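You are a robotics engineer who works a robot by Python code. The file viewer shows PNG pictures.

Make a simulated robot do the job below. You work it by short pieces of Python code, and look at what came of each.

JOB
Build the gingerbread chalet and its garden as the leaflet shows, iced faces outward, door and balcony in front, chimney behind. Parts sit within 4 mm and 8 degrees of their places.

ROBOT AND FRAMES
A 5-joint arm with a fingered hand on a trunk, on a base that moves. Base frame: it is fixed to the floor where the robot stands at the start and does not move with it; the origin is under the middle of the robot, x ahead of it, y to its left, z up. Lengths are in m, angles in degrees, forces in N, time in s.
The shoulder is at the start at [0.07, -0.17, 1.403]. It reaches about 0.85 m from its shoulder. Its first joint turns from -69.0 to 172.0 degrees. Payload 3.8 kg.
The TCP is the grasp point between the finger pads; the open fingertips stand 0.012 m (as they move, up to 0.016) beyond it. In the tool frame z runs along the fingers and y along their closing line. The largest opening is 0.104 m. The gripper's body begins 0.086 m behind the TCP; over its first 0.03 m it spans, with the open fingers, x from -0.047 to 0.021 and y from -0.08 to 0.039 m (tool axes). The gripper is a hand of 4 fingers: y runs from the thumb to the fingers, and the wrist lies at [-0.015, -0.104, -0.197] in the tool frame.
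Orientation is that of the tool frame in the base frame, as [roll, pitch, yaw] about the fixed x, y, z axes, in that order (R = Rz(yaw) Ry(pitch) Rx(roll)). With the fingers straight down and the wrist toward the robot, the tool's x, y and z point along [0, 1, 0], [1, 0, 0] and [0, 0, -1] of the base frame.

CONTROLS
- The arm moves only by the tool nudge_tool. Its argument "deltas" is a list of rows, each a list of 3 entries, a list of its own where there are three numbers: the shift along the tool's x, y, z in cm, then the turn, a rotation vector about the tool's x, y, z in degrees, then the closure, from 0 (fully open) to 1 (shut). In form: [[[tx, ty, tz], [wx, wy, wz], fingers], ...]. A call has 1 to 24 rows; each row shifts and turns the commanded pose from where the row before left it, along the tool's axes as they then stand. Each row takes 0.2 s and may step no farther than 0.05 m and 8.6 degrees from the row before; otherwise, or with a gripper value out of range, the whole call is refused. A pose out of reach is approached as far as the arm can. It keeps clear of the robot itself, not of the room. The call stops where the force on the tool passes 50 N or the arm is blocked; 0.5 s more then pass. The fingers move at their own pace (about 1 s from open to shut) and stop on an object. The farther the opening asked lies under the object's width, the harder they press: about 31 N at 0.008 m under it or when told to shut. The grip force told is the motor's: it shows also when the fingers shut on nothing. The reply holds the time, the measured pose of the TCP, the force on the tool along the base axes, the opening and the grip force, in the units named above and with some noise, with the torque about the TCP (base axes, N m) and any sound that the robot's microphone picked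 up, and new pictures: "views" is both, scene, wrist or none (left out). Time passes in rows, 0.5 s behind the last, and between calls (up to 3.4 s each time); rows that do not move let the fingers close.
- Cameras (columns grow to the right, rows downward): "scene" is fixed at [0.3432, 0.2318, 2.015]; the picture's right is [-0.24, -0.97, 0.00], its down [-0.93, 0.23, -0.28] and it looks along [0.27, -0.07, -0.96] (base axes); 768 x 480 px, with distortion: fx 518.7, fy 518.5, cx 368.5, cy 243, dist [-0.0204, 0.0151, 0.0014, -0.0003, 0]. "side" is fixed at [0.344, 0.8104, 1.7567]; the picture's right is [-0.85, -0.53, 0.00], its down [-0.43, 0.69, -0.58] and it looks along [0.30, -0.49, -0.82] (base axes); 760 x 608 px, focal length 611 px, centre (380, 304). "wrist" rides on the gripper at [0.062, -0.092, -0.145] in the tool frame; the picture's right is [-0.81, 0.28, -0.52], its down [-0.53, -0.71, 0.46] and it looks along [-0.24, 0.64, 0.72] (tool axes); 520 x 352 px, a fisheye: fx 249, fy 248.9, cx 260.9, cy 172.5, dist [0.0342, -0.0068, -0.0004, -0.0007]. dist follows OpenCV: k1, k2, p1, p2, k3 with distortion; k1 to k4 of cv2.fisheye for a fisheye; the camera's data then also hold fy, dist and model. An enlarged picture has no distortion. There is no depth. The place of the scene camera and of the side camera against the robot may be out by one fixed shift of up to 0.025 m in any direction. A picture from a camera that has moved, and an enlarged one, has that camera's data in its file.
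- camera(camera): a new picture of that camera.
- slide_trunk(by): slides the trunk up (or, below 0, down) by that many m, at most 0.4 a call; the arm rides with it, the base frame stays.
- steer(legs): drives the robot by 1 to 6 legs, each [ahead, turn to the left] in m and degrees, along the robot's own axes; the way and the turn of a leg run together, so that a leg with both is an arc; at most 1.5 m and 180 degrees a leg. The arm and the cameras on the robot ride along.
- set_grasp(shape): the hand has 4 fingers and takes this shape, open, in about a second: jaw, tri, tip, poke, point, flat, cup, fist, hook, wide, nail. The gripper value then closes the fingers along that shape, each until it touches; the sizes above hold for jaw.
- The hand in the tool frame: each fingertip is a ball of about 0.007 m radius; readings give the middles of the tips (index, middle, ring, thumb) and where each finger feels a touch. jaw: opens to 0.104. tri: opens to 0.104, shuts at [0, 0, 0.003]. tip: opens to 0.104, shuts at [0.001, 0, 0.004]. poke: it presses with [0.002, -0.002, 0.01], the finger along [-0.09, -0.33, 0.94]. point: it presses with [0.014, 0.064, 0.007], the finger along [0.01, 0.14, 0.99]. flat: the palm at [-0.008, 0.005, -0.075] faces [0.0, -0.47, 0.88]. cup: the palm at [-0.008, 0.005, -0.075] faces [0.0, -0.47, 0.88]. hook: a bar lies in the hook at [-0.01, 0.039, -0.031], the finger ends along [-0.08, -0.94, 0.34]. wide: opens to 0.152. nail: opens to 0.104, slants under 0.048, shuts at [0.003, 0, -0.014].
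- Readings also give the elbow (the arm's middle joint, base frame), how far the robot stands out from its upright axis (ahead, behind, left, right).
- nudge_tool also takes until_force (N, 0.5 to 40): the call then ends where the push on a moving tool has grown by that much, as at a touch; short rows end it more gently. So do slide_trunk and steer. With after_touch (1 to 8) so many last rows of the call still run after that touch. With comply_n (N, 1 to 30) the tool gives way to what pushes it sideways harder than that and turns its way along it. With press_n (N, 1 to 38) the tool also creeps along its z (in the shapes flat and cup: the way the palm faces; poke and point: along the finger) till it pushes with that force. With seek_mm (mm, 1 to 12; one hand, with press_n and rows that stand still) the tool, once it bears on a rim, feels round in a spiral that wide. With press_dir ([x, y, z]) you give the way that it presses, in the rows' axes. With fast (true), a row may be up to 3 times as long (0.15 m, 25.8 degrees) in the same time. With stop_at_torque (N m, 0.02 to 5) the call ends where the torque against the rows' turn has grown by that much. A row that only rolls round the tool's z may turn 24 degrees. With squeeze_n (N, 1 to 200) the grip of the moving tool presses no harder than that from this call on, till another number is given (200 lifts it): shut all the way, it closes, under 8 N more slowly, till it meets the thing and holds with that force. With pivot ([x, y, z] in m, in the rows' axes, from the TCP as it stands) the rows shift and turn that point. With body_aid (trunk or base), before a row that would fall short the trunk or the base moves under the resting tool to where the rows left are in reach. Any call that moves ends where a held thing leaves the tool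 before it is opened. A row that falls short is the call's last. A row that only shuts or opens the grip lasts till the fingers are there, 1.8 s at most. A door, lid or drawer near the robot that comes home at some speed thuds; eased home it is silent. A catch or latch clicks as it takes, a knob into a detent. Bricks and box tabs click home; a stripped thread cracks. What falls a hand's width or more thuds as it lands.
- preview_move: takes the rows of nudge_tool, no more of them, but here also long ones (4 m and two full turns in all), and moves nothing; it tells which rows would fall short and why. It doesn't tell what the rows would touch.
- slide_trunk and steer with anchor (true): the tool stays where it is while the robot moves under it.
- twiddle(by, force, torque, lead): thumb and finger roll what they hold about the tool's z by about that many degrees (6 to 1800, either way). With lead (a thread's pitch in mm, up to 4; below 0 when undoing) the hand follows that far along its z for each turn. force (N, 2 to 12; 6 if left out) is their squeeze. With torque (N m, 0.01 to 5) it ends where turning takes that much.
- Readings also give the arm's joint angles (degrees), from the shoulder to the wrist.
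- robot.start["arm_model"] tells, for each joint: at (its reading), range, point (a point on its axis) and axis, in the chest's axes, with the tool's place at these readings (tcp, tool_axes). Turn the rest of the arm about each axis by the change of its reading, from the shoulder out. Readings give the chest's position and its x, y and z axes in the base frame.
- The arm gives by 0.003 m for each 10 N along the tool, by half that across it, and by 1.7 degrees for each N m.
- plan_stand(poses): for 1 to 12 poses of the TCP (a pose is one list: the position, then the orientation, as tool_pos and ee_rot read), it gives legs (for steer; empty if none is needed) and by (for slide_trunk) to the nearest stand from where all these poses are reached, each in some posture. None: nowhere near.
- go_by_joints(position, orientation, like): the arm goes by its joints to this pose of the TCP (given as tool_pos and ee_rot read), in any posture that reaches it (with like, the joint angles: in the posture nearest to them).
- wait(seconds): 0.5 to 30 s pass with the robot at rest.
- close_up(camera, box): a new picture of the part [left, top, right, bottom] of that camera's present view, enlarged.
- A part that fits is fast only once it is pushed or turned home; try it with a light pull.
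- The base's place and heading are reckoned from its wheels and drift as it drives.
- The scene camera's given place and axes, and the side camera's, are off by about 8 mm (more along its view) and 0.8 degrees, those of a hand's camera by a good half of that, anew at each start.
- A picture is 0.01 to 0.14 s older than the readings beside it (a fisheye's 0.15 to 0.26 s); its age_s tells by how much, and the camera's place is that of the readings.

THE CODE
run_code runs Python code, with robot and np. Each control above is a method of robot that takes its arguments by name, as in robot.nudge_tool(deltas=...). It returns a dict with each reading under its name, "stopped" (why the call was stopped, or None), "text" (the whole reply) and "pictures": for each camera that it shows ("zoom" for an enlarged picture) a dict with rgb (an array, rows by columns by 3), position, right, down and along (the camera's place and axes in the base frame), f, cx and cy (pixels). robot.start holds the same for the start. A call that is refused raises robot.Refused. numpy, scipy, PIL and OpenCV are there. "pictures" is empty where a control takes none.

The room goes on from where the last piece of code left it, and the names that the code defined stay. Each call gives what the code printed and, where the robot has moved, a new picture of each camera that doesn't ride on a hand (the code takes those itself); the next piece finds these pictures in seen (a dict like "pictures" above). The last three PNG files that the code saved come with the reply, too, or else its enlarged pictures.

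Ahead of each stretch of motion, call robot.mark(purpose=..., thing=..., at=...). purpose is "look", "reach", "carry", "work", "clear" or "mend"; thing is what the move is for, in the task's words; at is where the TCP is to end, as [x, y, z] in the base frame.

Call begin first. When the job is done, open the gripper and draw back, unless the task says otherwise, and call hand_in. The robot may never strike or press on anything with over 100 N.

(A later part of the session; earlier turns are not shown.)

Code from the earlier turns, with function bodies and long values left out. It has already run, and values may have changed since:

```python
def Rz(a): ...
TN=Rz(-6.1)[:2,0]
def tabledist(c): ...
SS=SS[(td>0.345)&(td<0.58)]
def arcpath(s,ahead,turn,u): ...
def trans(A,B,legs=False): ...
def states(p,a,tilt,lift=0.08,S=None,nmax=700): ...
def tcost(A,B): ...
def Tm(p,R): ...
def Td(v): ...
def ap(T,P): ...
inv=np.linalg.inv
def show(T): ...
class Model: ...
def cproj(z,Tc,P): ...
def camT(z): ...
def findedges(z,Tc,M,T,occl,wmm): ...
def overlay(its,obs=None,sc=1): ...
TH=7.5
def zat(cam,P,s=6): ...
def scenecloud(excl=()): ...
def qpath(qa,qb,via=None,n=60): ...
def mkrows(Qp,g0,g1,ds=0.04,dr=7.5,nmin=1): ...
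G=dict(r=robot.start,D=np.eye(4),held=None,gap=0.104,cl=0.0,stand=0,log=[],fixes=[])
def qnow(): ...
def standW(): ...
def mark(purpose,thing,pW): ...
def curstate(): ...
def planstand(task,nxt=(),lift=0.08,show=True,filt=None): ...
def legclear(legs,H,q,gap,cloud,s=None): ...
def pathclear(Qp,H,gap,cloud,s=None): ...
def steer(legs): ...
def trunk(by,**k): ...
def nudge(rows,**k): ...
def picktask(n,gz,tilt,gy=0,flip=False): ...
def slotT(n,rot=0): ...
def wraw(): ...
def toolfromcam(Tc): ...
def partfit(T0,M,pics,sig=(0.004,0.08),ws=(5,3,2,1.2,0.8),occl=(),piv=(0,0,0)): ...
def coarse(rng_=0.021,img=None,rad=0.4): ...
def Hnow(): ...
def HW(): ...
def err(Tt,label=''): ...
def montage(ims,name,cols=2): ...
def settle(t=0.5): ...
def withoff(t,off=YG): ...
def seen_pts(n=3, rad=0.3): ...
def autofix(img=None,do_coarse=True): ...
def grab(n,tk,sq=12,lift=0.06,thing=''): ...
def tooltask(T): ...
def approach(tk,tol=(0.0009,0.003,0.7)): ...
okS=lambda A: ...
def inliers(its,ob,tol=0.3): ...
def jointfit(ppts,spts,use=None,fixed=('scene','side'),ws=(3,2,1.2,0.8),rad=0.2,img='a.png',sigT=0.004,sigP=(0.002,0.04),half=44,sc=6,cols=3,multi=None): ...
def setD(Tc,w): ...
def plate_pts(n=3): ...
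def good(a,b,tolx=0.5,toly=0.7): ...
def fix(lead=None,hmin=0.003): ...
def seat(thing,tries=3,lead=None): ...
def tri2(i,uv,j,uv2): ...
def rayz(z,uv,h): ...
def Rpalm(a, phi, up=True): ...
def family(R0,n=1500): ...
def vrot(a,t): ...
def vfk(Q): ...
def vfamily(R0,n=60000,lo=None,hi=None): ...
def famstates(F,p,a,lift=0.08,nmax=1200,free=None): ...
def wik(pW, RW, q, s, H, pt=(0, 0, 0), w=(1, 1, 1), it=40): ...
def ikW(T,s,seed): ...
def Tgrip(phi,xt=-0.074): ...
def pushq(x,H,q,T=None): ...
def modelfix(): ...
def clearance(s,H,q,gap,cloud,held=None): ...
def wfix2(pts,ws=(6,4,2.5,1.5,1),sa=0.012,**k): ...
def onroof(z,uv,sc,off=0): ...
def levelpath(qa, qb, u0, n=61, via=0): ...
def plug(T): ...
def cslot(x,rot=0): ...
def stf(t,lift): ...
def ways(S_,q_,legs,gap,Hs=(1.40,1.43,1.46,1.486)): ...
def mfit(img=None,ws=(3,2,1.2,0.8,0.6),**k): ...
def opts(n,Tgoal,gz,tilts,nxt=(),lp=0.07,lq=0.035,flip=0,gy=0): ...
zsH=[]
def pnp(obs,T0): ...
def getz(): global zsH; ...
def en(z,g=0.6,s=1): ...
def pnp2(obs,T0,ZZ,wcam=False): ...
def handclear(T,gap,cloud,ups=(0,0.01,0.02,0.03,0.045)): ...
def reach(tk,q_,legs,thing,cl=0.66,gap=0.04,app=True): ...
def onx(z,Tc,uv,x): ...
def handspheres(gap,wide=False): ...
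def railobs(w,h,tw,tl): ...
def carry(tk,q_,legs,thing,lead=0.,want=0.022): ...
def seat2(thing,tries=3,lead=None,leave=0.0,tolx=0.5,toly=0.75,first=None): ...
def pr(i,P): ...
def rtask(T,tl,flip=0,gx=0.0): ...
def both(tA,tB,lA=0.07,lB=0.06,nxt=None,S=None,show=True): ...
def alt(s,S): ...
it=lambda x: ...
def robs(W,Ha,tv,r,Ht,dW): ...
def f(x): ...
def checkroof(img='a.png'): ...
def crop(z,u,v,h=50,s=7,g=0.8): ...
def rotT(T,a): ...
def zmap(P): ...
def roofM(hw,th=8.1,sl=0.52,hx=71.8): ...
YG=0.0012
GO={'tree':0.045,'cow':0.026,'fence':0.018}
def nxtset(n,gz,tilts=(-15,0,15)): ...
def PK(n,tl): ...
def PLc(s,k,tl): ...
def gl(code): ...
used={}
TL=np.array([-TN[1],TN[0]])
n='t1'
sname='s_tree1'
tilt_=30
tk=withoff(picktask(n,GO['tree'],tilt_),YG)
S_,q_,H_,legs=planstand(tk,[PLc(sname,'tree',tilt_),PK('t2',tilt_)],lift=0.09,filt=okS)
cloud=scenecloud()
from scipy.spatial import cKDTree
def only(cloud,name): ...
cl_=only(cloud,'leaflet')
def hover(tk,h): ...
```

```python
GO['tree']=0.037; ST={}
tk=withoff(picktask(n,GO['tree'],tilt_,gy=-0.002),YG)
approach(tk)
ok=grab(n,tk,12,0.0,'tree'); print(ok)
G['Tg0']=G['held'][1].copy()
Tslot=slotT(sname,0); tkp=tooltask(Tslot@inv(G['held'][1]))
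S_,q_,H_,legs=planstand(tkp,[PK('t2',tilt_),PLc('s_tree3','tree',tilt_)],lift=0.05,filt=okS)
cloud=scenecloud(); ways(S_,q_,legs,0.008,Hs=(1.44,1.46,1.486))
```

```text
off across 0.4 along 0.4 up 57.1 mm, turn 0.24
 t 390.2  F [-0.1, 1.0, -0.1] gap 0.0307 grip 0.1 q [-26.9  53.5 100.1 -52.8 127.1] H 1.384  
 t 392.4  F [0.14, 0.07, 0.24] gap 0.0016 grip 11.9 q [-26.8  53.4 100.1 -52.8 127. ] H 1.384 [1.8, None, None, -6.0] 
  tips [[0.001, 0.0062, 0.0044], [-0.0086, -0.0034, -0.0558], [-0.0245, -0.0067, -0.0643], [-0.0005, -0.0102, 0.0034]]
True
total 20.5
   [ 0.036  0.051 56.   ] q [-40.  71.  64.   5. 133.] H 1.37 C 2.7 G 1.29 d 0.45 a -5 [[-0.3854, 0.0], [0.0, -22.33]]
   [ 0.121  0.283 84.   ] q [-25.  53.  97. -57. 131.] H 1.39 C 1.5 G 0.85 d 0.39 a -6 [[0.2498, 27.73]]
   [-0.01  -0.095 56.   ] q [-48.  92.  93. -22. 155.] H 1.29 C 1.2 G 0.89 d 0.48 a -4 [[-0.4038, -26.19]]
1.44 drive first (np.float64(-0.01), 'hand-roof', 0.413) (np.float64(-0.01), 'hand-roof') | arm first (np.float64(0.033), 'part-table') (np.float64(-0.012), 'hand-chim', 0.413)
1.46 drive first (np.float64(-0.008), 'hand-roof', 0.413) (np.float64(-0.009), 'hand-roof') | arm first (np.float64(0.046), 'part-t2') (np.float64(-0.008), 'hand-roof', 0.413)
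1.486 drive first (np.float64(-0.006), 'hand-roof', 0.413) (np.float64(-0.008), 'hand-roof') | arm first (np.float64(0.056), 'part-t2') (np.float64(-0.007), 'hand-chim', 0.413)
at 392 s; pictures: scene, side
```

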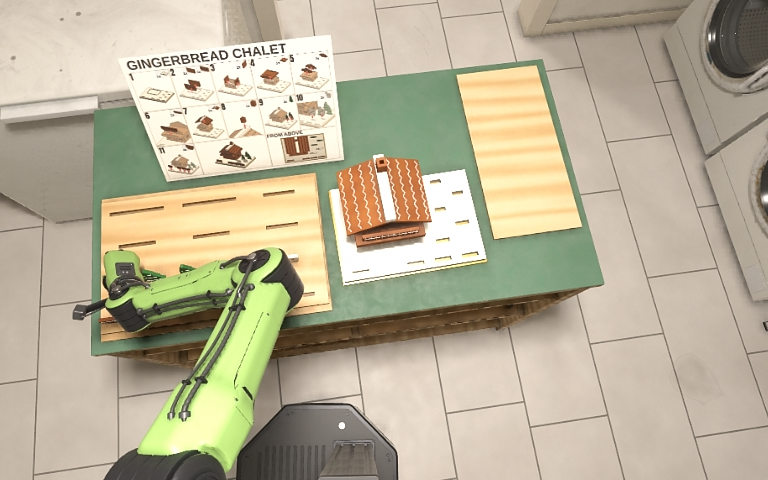

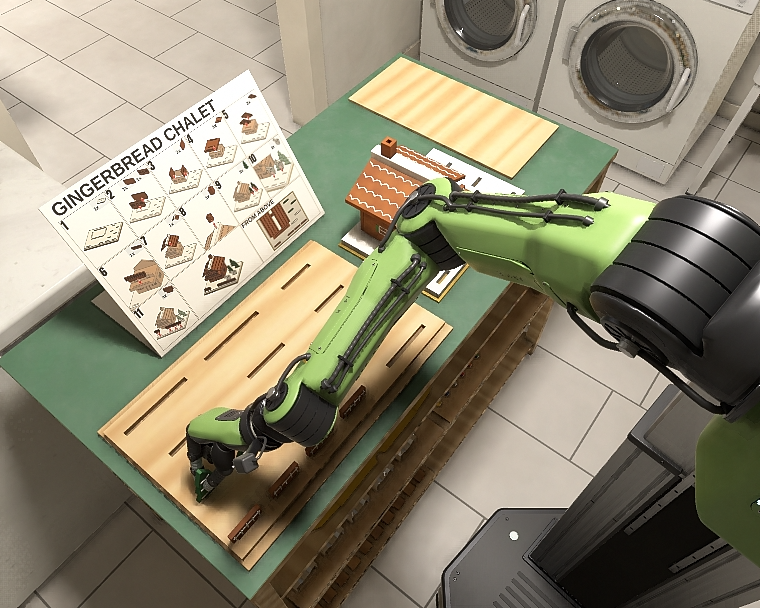

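```python
def route(task,nxt=(),lift=0.05,gap=0.008,need=0.025,N=150,Hs=(1.4865,),nshow=3,Cmax=3.0,cloud_=None):
    cl=scenecloud() if cloud_ is None else cloud_; s0=standW()
    a_,t_=np.meshgrid(np.arange(-0.9,0.9,0.015),np.arange(-80,81,2.5)); a_=a_.ravel(); t_=t_.ravel(); a_[np.abs(a_)<0.005]=0
    S=np.vstack([SS,arcpath(s0[None],a_,t_,1.),s0[None]]); td=tabledist(S[:,:2]); S=S[(td>0.355)&(td<0.6)&(S[:,0]<0.3)&(S[:,0]>-0.1)]
    A=states(task['p'],task['a'],task['tilt'],lift,S=S,nmax=3000); k=okS(A)&(A['C']<Cmax); A={n:(v[k] if n in 'S q H C G'.split() else v) for n,v in A.items()}
    c=tcost(curstate(),A)[0]+A['C']
    if nxt:
        sq=list(nxt); val=sq[-1]['C'].copy()
        for X,Y in zip(sq[-2::-1],sq[:0:-1]): val=(tcost(X,Y)+val[None]).min(1)+X['C']
        c=c+(tcost(A,sq[0])+val[None]).min(1)
    out=[]
    for i in np.argsort(c)[:N]:
        S_,q_=A['S'][i],A['q'][i]; legs=trans(s0[None],S_[None],True)
        for H in Hs:
            found=False
            for mode in ('drive','arm'):
                if mode=='drive':
                    a=legclear(legs,H,qnow(),gap,cl) if legs else (1,'',1)
                    if a[0]<need or a[2]<0.35: continue
                    b=pathclear(qpath(qnow(),q_),H,gap,cl,S_)
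                else:
                    if not legs: continue
                    a=legclear(legs,H,q_,gap,cl)
                    if a[0]<need or a[2]<0.35: continue
                    b=pathclear(qpath(qnow(),q_),H,gap,cl)
                if b[0]<need: continue
                out.append(dict(c=c[i],S=S_,q=q_,Hp=A['H'][i],H=H,legs=legs,mode=mode)); found=True
                print('  %.1f (best %.1f)'%(c[i],c.min()),mode,'first H',H,S_.round(3),q_.round(0),'Hp %.3f C %.1f'%(A['H'][i],A['C'][i]),legs,a,b); break
            if found: break
        if len(out)>=nshow: break
    return out
import time; t0=time.time()
RR=route(tkp,[PK('t2',tilt_)],N=400); print(time.time()-t0)
```

```text
15.1 (best 14.5) arm first H 1.4865 [-0.006 -0.065 56.   ] [-49.  95.  77.  -6. 158.] Hp 1.270 C 1.5 [[-0.5081, -0.42], [0.0, -20.06]] (np.float64(0.03), 'part-chim', 0.413) (np.float64(0.065), 'part-t2')
  15.1 (best 14.5) arm first H 1.4865 [-0.    -0.006 52.   ] [-47.  92.  75.  -1. 152.] Hp 1.274 C 1.8 [[-0.4487, -2.46], [0.0, -22.03]] (np.float64(0.026), 'part-chim', 0.413) (np.float64(0.065), 'part-t2')
  15.3 (best 14.5) arm first H 1.4865 [-0.003 -0.036 52.   ] [-48.  97.  77.  -4. 158.] Hp 1.258 C 1.6 [[-0.4784, -1.38], [0.0, -23.11]] (np.float64(0.042), 'part-chim', 0.413) (np.float64(0.065), 'part-t2')
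7.949011564254761
at 392 s; pictures: none, as the robot has not moved
```

```python
def go(R,tk,thing,purpose,cl,gap):
    mark(purpose,thing,tk['p']); cloud=scenecloud()
    if abs(R['H']-Hnow())>0.003: trunk(R['H']-Hnow())
    if R['mode']=='arm':
        Qp=qpath(qnow(),R['q']); pc=pathclear(Qp,HW(),gap,cloud); print(pc); assert pc[0]>0.012
        r=nudge(mkrows(Qp,G['cl'],cl)); assert not r['stopped']
        lc=legclear(R['legs'],HW(),qnow(),gap,cloud); print(lc); assert lc[0]>0.015
    if R['legs']: steer(R['legs'])
R=RR[2]; go(R,tkp,'tree','carry',1.0,0.008)
coarse(); WP=[(0,0,0.01),(0,0,0.05)]; USE=None
jointfit(WP,seen_pts(3),ws=(3,2,1.2,0.8),img='a.png',rad=0.35,sigP=(0.0012,0.04)); err(Tslot)
```

```text
t 394.2  F [-0.5, 0.9, -0.9] gap 0.0016 grip 12.1 q [-26.7  53.3 100.1 -52.9 126.9] H 1.487 [2.1, None, None, -5.9] 
(np.float64(0.066), 'part-t2')
 t 396.0  F [-0.1, 0.2, 0.8] gap 0.0016 grip 12.0 q [-48.2  97.3  77.6  -4.3 157.7] H 1.487 [1.8, None, None, -6.1] 
(np.float64(0.043), 'part-chim', 0.412)
 t 400.2  F [0.3, 0.2, -0.4] gap 0.0024 grip 11.8 q [-48.2  97.1  77.8  -4.6 157.6] H 1.487 [2.6, None, None, -6.1] 
 stand [ 0.0005 -0.0355 51.667 ]
  coarse -4.3 -2.0 0.3 score 20.9 next 16.2 n 492
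  edges wrH:155 0.10 scH:99 0.25 siH:145 0.20 wr:590 0.07
  inl 0.46 dtool [-0.5 -0.1  1.3] dgrip [-4.7  4.4 -0.3] [ 2.5  9.8 -6.5] sd [0.13 0.1  0.14] [0.1  0.12 0.34]
  in tool p [-13.3  -6.4  35.3] mm rpy [152.2   -5.62 100.5 ]
  ERR  p [ -5.9  -1.1 229.5] mm rpy [ 2.2   9.71 -6.78] | tab ends [ -6.33  11.53 218.14] [ -9.32 -12.27 217.23]
at 400 s; pictures: scene, side, a.png
```

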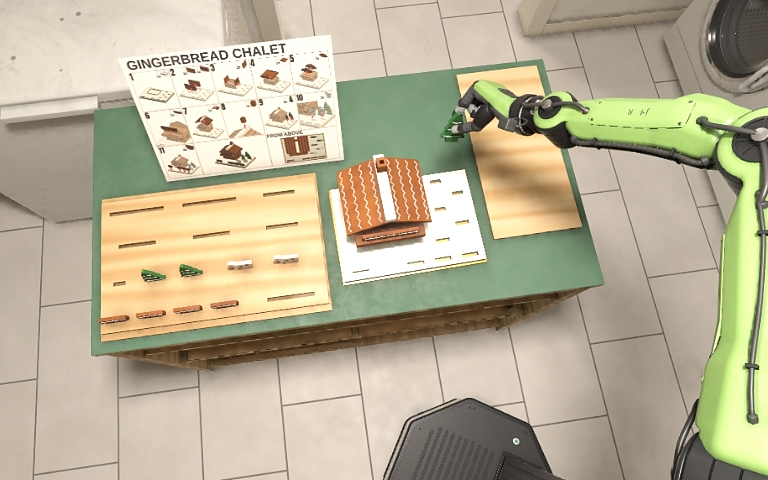

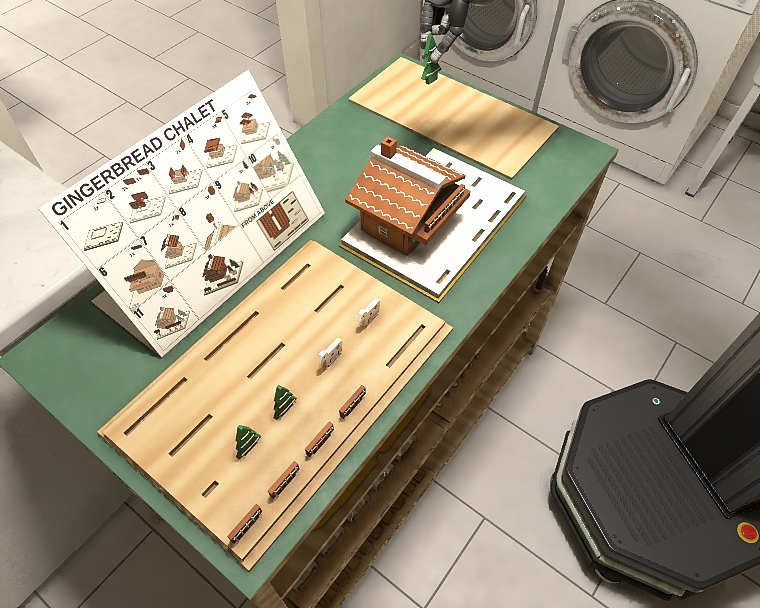

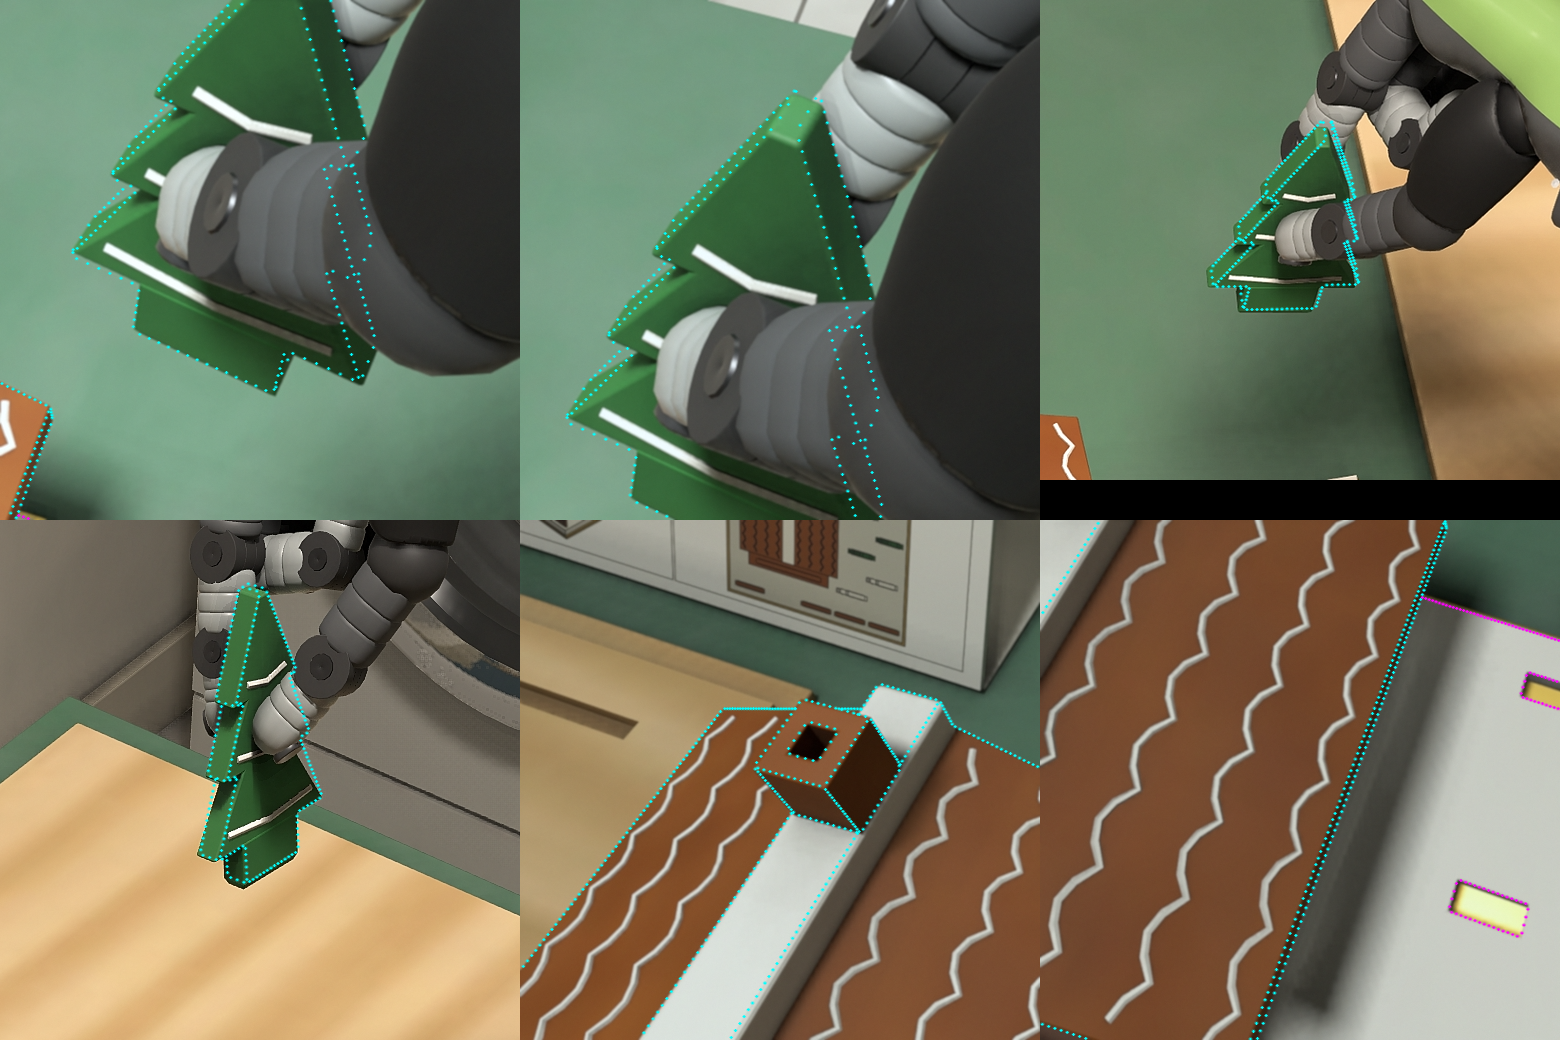

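```python
ft=np.array(G['r']['fingertips']); print(ft,G['r']['touch']); d=ft[0]-ft[3]; print('tip line',d/np.linalg.norm(d),np.linalg.norm(d))
for k in range(2):
    jointfit(WP,seen_pts(3),ws=(4,3,2,1.2,0.8),img='a.png',rad=0.35,sigP=(0.004,0.15)); err(Tslot); print('normal in tool',G['held'][1][:3,0])
```

```text
[[ 0.0021  0.0066  0.0039]
 [-0.009  -0.0022 -0.0591]
 [-0.0255 -0.0037 -0.0665]
 [ 0.0047 -0.0111  0.0031]] [[0.0024, 0.0026, 0.0038], None, None, [0.0035, -0.0061, 0.0032]]
tip line [-0.1452  0.9884  0.0447] 0.017907819521091897
  edges wrH:160 0.12 scH:103 0.28 siH:148 0.17 wr:602 0.07
  inl 0.44 dtool [-0.1 -0.  -0.1] dgrip [-0.1 -0.   0. ] [-0.   0.2 -0.6] sd [0.13 0.11 0.13] [0.11 0.12 0.29]
  in tool p [-13.3  -6.5  35.3] mm rpy [152.09  -5.47 101.13]
  ERR  p [ -6.   -1.1 229.5] mm rpy [ 2.06  9.87 -7.41] | tab ends [ -6.4   11.48 218.06] [ -9.64 -12.29 217.22]
normal in tool [-0.1921  0.9767  0.0953]
  edges wrH:161 0.16 scH:109 0.32 siH:157 0.16 wr:599 0.08
  inl 0.43 dtool [ 0.1  0.  -0. ] dgrip [ 0.1  0.1 -0.1] [ 0.2 -0.1  0. ] sd [0.12 0.1  0.12] [0.1  0.12 0.28]
  in tool p [-13.3  -6.4  35.4] mm rpy [152.28  -5.37 101.02]
  ERR  p [ -5.9  -1.  229.3] mm rpy [ 2.23  9.75 -7.35] | tab ends [ -6.21  11.62 217.95] [ -9.44 -12.14 217.03]
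normal in tool [-0.1903  0.9773  0.0936]
at 400 s; pictures: a.png
```

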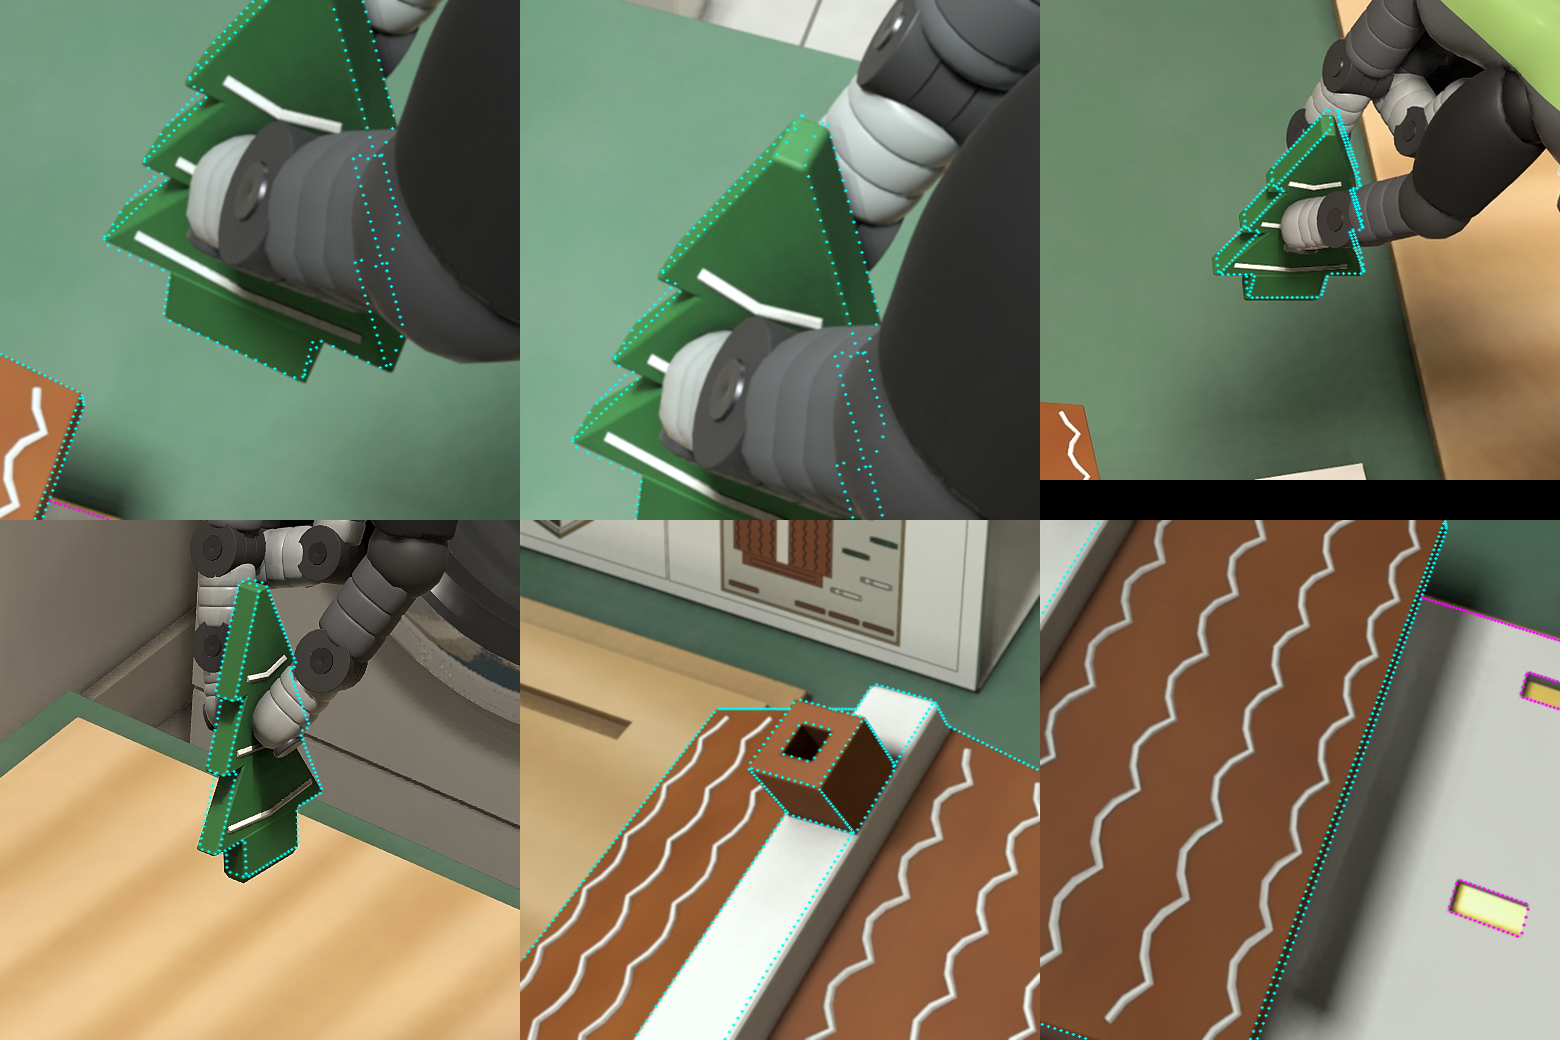

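```python
settle(); print(G['r']['fingertips'])
jointfit(WP,seen_pts(3),ws=(4,3,2,1.2,0.8),img='a.png',rad=0.35,sigP=(0.004,0.15)); err(Tslot); print('normal in tool',G['held'][1][:3,0])
getz(); montage([en(zsH[0][0],0.8,1),en(zsH[1][0],0.8,1),crop(zsH[2][0],384,240,130,2),crop(zsH[3][0],380,304,180,2)],'b.png')
```

```text
t 400.7  F [0.44, 0.09, -0.39] gap 0.0024 grip 11.8 q [-48.3  97.1  77.8  -4.6 157.6] H 1.487 [2.2, None, None, -5.6] 
[[0.0021, 0.0066, 0.0039], [-0.009, -0.0022, -0.0591], [-0.0255, -0.0037, -0.0665], [0.0047, -0.0111, 0.0031]]
  edges wrH:157 0.16 scH:104 0.32 siH:151 0.17 wr:496 0.09
  inl 0.45 dtool [-1.9 -0.3  4.4] dgrip [ 2.6  0.1 -4.5] [ 0.5  0.4 -0.6] sd [0.13 0.11 0.13] [0.12 0.12 0.28]
  in tool p [-15.7  -4.6  39.7] mm rpy [152.72  -5.48 101.73]
  ERR  p [ -6.   -1.9 228.8] mm rpy [ 2.26 10.21 -7.92] | tab ends [ -6.3   10.77 217.49] [ -9.77 -12.96 216.56]
normal in tool [-0.2024  0.9746  0.0956]
[('wrist', (520, 520, 3)), ('wrist', (520, 520, 3)), ('scene', (480, 768, 3)), ('side', (608, 760, 3)), ('wrist', (520, 520, 3)), ('wrist', (520, 520, 3))]
at 401 s; pictures: scene, side, a.png, b.png
```

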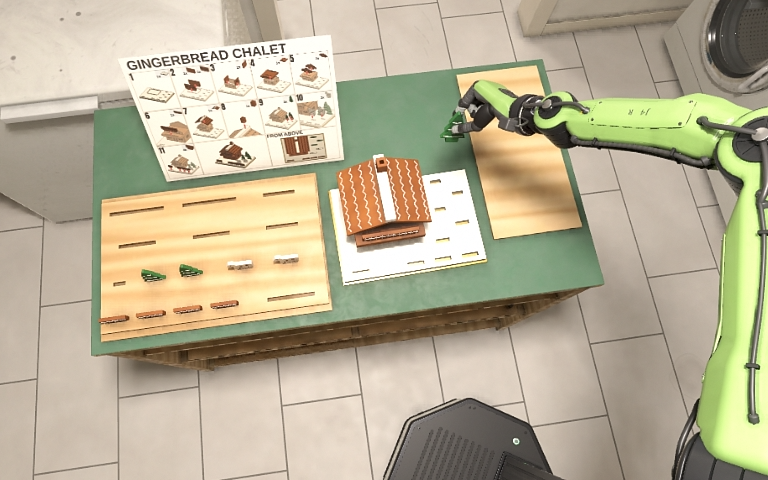

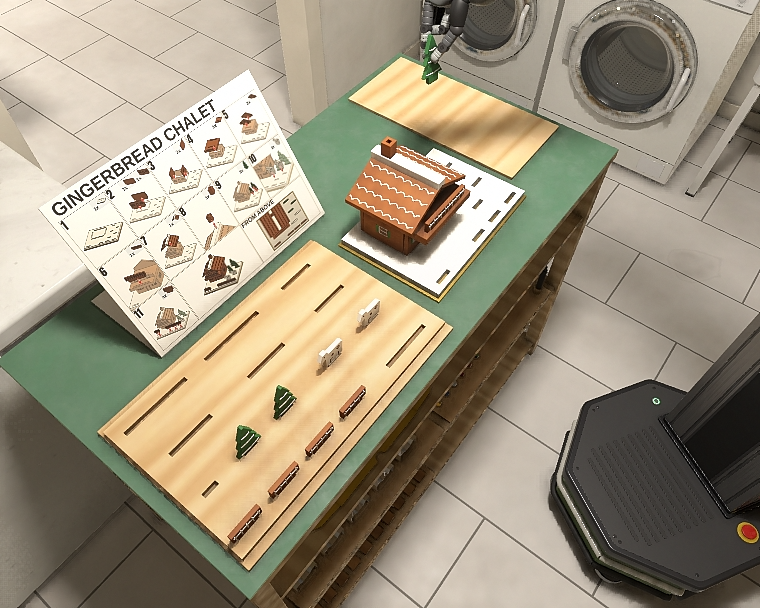

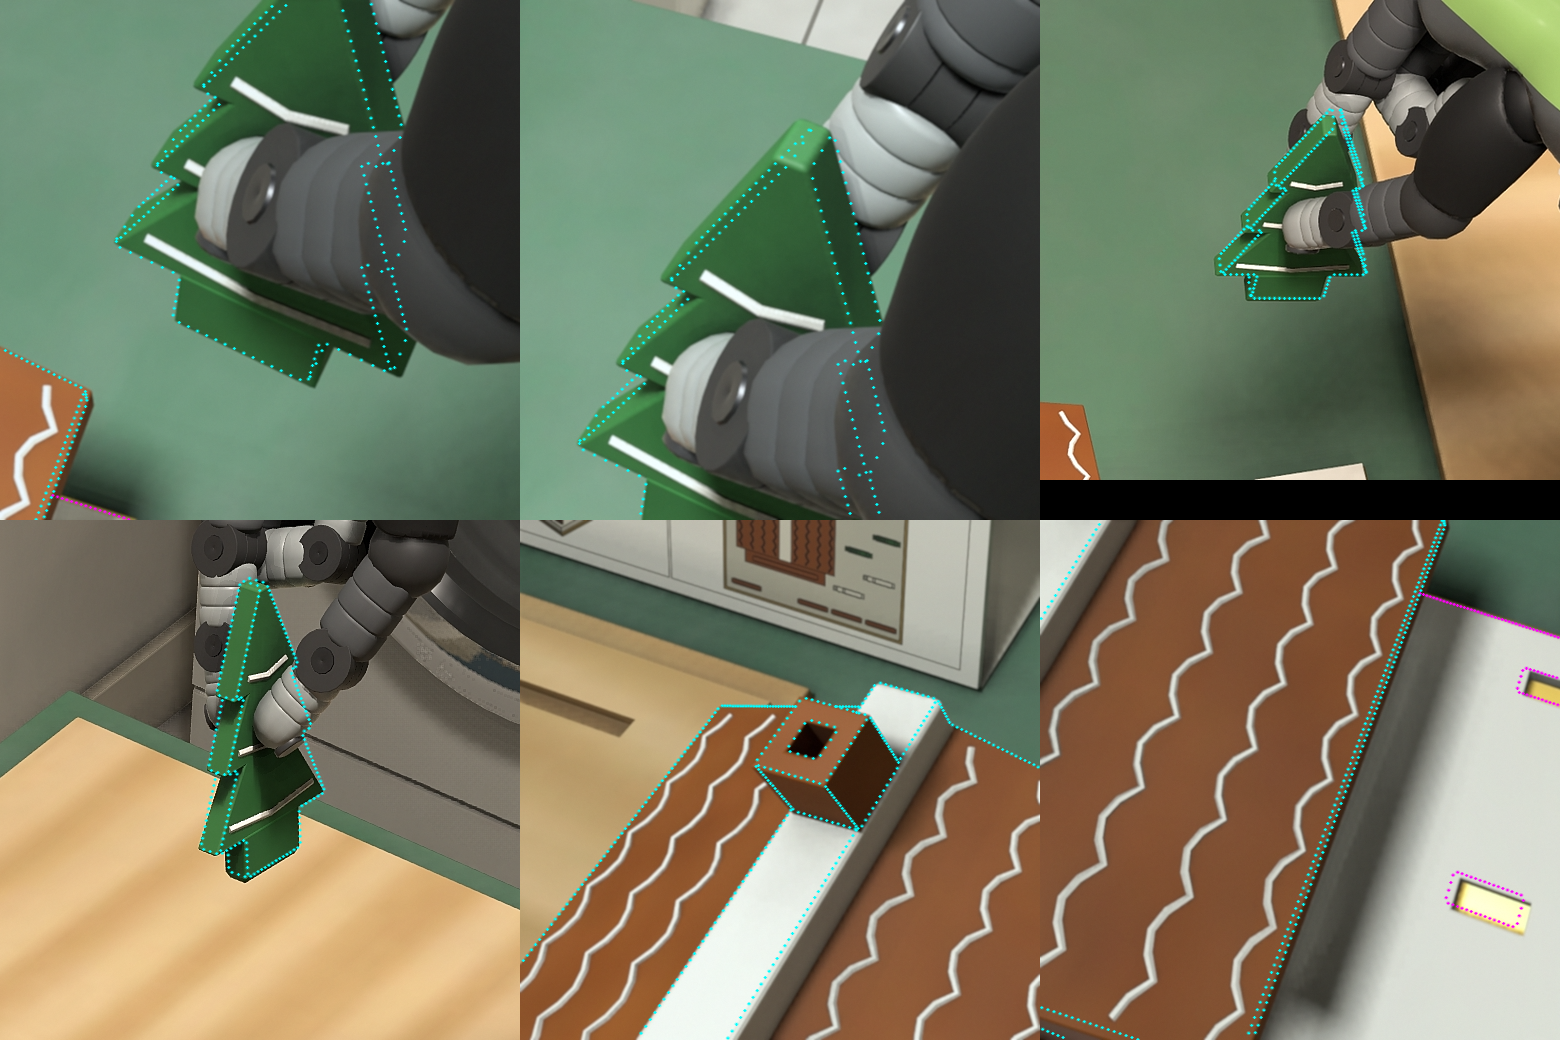

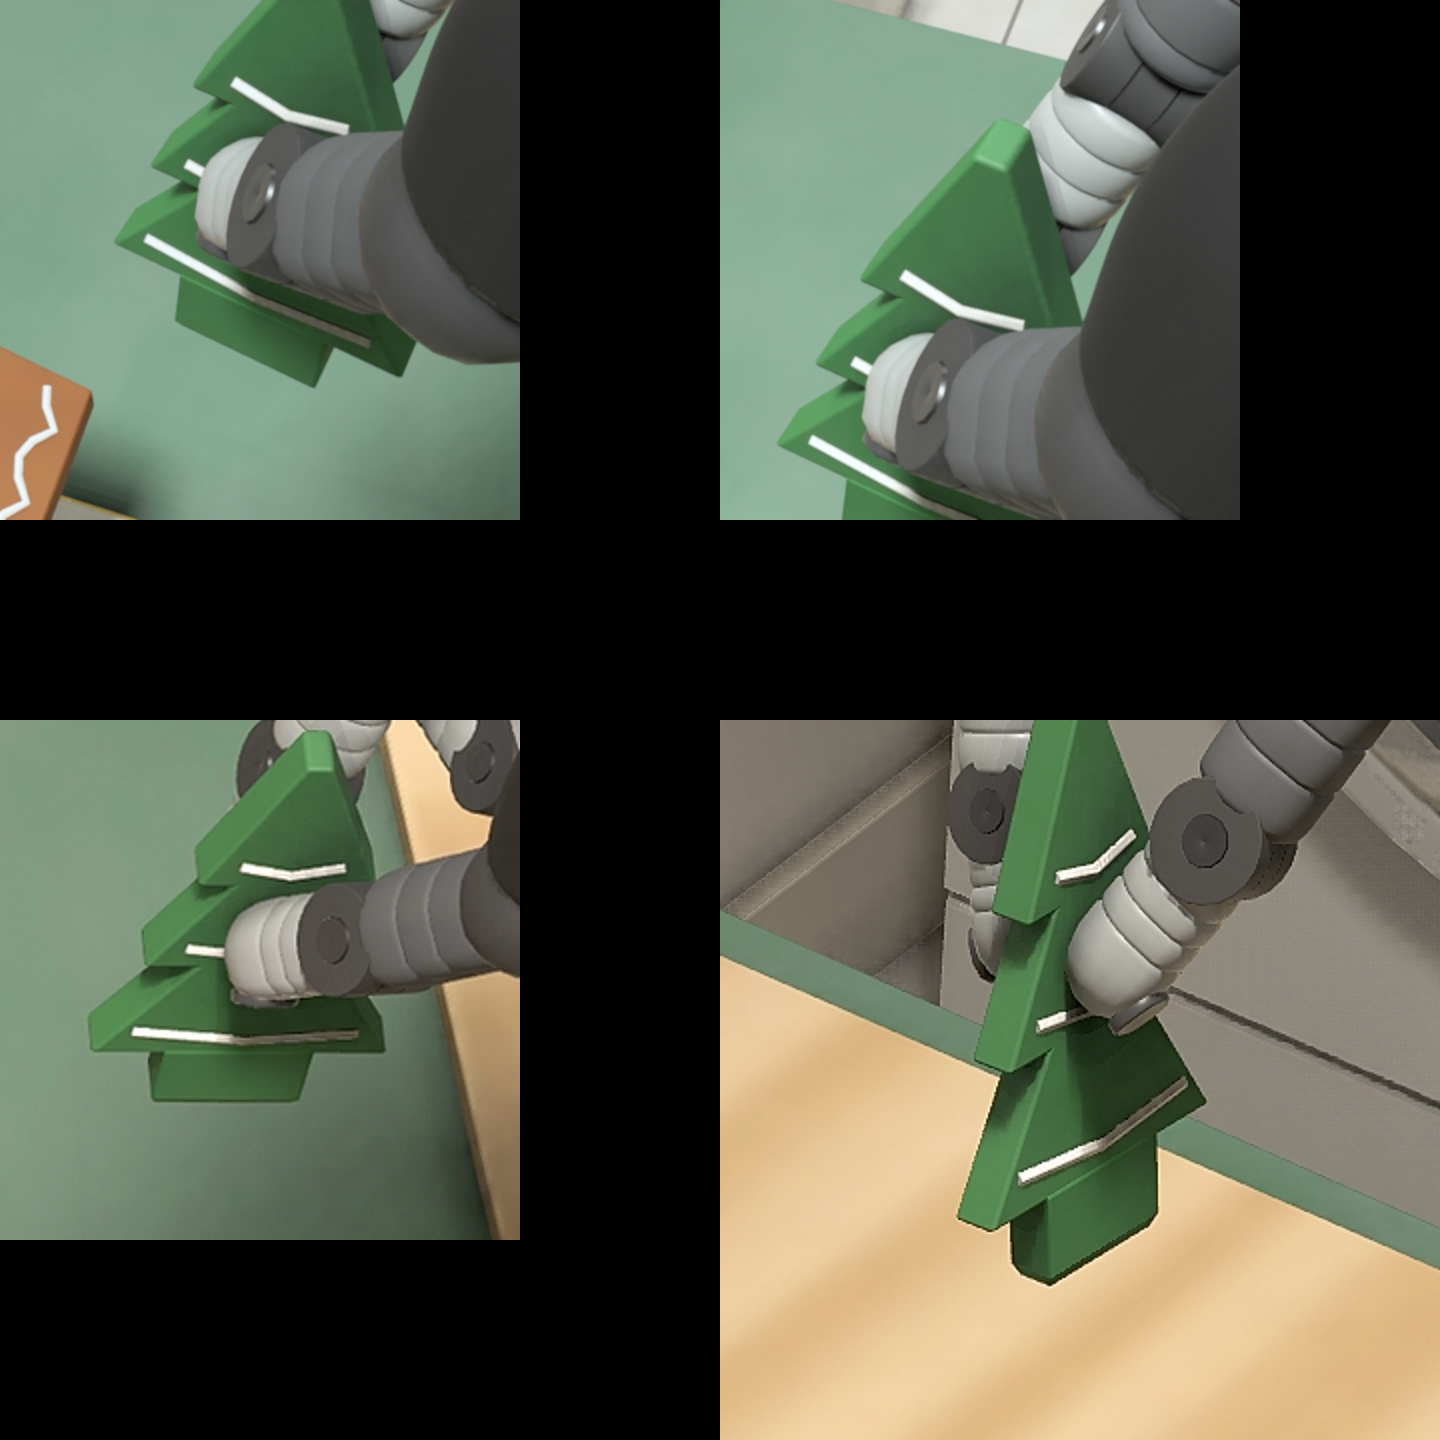

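```python
coarse(); autofix(None,False)
w=wraw(); Tt=toolfromcam(G['D']@camT(w)); 
# part pose from the two fixed cameras alone
Tp0=G['Tp']; zs_=[zat(c,ap(Tp0,[0,0,0.03])) for c in ('scene','side')]
Tp1,its,sd=partfit(Tp0,G['held'][0],[(z,camT(z)) for z in zs_],sig=(0.004,0.1),ws=(5,3,2,1.2,0.8),piv=(0,0,0.03)); print(show(inv(Tslot)@Tp1),sd)
montage(overlay(its),'b.png')
G['held']=(G['held'][0],inv(Tt)@Tp1); print(show(G['held'][1]))
jointfit(WP,seen_pts(3),ws=(3,2,1.2,0.8),img='a.png',rad=0.35,sigP=(0.002,0.05)); err(Tslot)
```

```text
coarse 0.3 -2.0 -0.3 score 19.5 next 16.6 n 532
  wfix n 572 med 0.14 x [ 0.6  2.  -0.1] [-0.09 -0.06  0.42] sd [0.29 0.14 0.22]
  edges scH:124 0.15 siH:144 0.18
p [ -6.8   0.2 230. ] mm rpy [ 2.15  9.31 -7.18] [0.0002 0.0001 0.0002 0.0033 0.0033 0.0072]
p [-13.3  -6.1  39.5] mm rpy [152.53  -4.82 100.66]
  edges wrH:162 0.17 scH:139 0.27 siH:152 0.15 wr:556 0.10
  inl 0.55 dtool [ 1.1  1.9 -4.7] dgrip [-1.4 -2.9  4.4] [-0.8  0.3 -0.9] sd [0.12 0.1  0.13] [0.1  0.11 0.27]
  in tool p [-13.7  -7.1  34.2] mm rpy [151.65  -4.65 101.62]
  ERR  p [ -6.8  -0.7 229.8] mm rpy [ 1.39  9.52 -8.14] | tab ends [ -6.93  11.74 218.27] [-10.43 -12.   217.69]
at 401 s; pictures: b.png, a.png
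```

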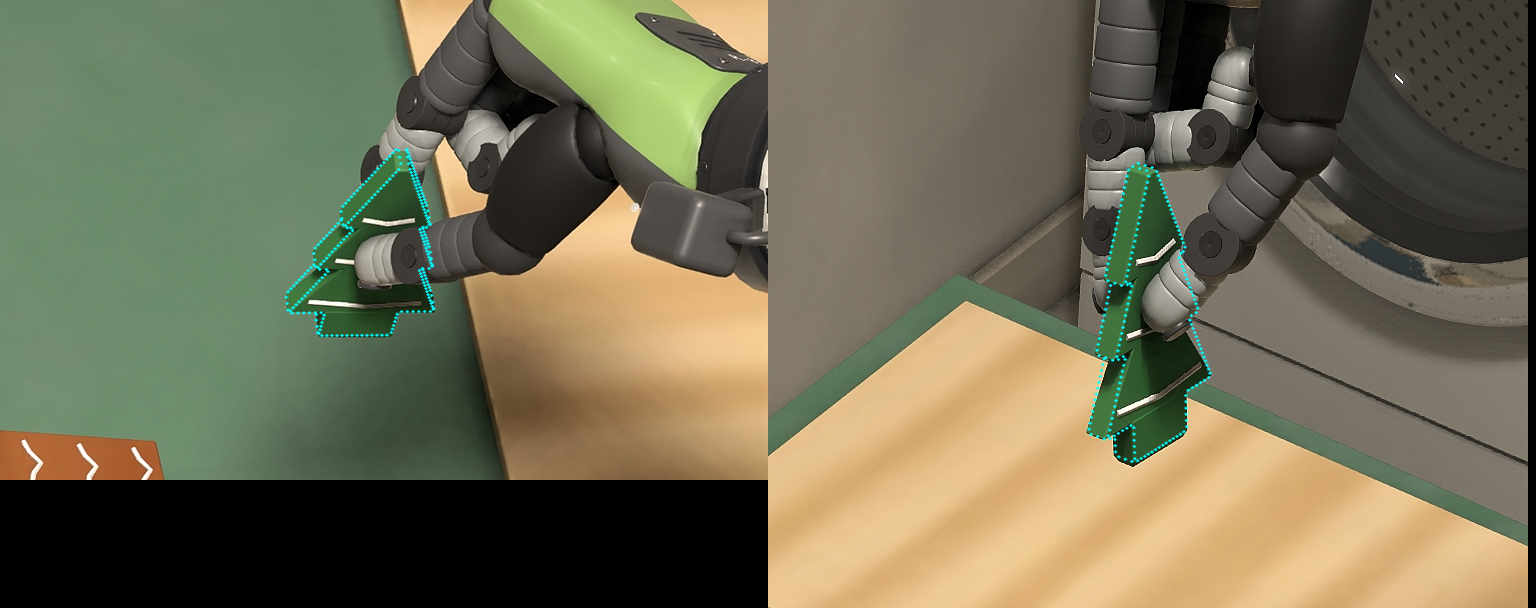

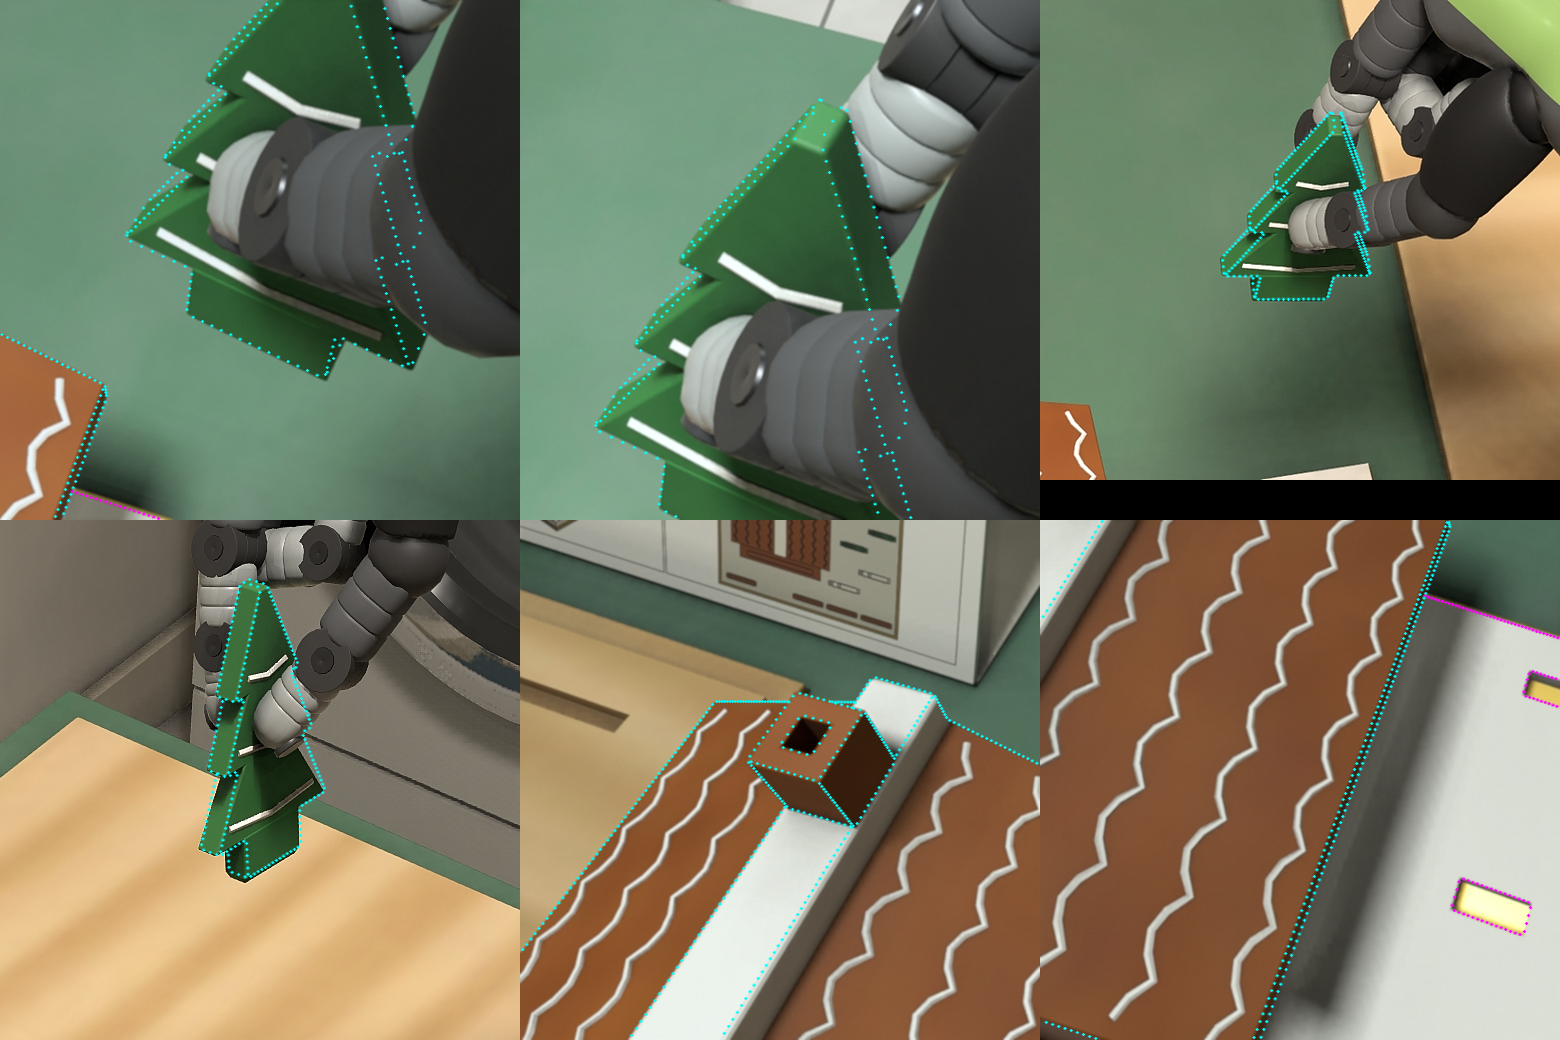

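```python
from scipy.optimize import least_squares
def shapefit(mk,p0,sig,views,T0,ws=(1.5,1.2,1.0,0.8,0.6),dc=0.001):
    # views: list of (z,Tc,occl); wrist views share one small pose change
    p=np.array(p0,float); x=np.zeros(12); Tt=G['Tt']
    def cam(z,Tc,x):
        if z['cam']!='wrist': return Tc
        D=Tt@Td(x[6:12])@inv(Tt); return D@Tc
    for w in ws:
        M=mk(p); G['mask']=Tt; ob=[findedges(z,cam(z,Tc,x),M,T0@Td(x[:6]),oc,w) for z,Tc,oc in views]; G['mask']=None
        ss=[]
        for o in ob:
            if not o: ss.append(None); continue
            A=np.array([M.E[e][0] for e in o['eid']]); B=np.array([M.E[e][1] for e in o['eid']]); ss.append(np.sum((o['P']-A)*(B-A),1)/np.sum((B-A)**2,1))
        def f(v):
            M=mk(v[12:]); EA=np.array([e[0] for e in M.E]); EB=np.array([e[1] for e in M.E]); r=[]
            for o,s,(z,Tc,oc) in zip(ob,ss,views):
                if not o: continue
                P=EA[o['eid']]+s[:,None]*(EB[o['eid']]-EA[o['eid']]); r.append(np.sum((cproj(z,cam(z,Tc,v[:12]),ap(T0@Td(v[:6]),P))-o['uv'])*o['n'],1)/o['ppm']/0.15)
            return np.r_[np.concatenate(r),v[:3]/0.003,v[3:6]/0.05,v[6:9]/dc,v[9:12]/0.003,(v[12:]-p0)/sig]
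        s=least_squares(f,np.r_[x,p],loss='soft_l1',x_scale=np.r_[[0.001]*3,[0.01]*3,[0.001]*3,[0.003]*3,np.ones(len(p))],diff_step=None); x,p=s.x[:12],s.x[12:]
    print('p',p.round(2),'dpose',(x[:3]*1000).round(2),np.degrees(x[3:6]).round(2),'dcam',(x[6:9]*1000).round(2),'med',np.median(np.abs(s.fun))*0.15)
    M=mk(p); montage(overlay([(z,cam(z,Tc,x),M,T0@Td(x[:6]),oc) for z,Tc,oc in views]),'a.png'); return p,T0@Td(x[:6])
def treepoly(p):
    w1,z1,n1,w2,z2,n2,w3,h,w4=p[:9]; R=[(w1,0.2),(n1,z1),(w2,z1),(n2,z2),(w3,z2),(w4,h)]
    return [(-w1,0.2)]+R+[(-a,b) for a,b in R[:0:-1]]
def mktree(p):
    top=treepoly(p); t,tl,th=p[9:12]; poly=[top[0],(-t,0.2),(-t,-tl),(t,-tl),(t,0.2)]+top[1:]
    M=Model(G['held'][0].col).prism(poly,th); M.tw=24; M.tl=12; return M
print(TH,G['held'][0].col)
views=[(z,Tc,oc) for z,Tc,M,T,oc in G['its'] if M is G['held'][0]]
pT,Tp2=shapefit(mktree,[23.5,22,14,18.5,42,10,13.5,70,1.2,11.8,11.8,7.5],np.array([1]*11+[0.3]),views,G['Tp']); print(show(inv(Tslot)@Tp2))
```

```text
7.5 green
p [23.61 22.16  9.55 18.65 42.01  7.7  13.61 69.18  1.86 12.05 13.17  7.6 ] dpose [0.27 0.51 0.  ] [ 0.01 -0.91 -0.18] dcam [ 0.52 -0.07  0.49] med 0.12242788974171202
p [ -6.4  -0.2 229.8] mm rpy [ 1.37  8.61 -8.35]
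at 401 s; pictures: a.png
```

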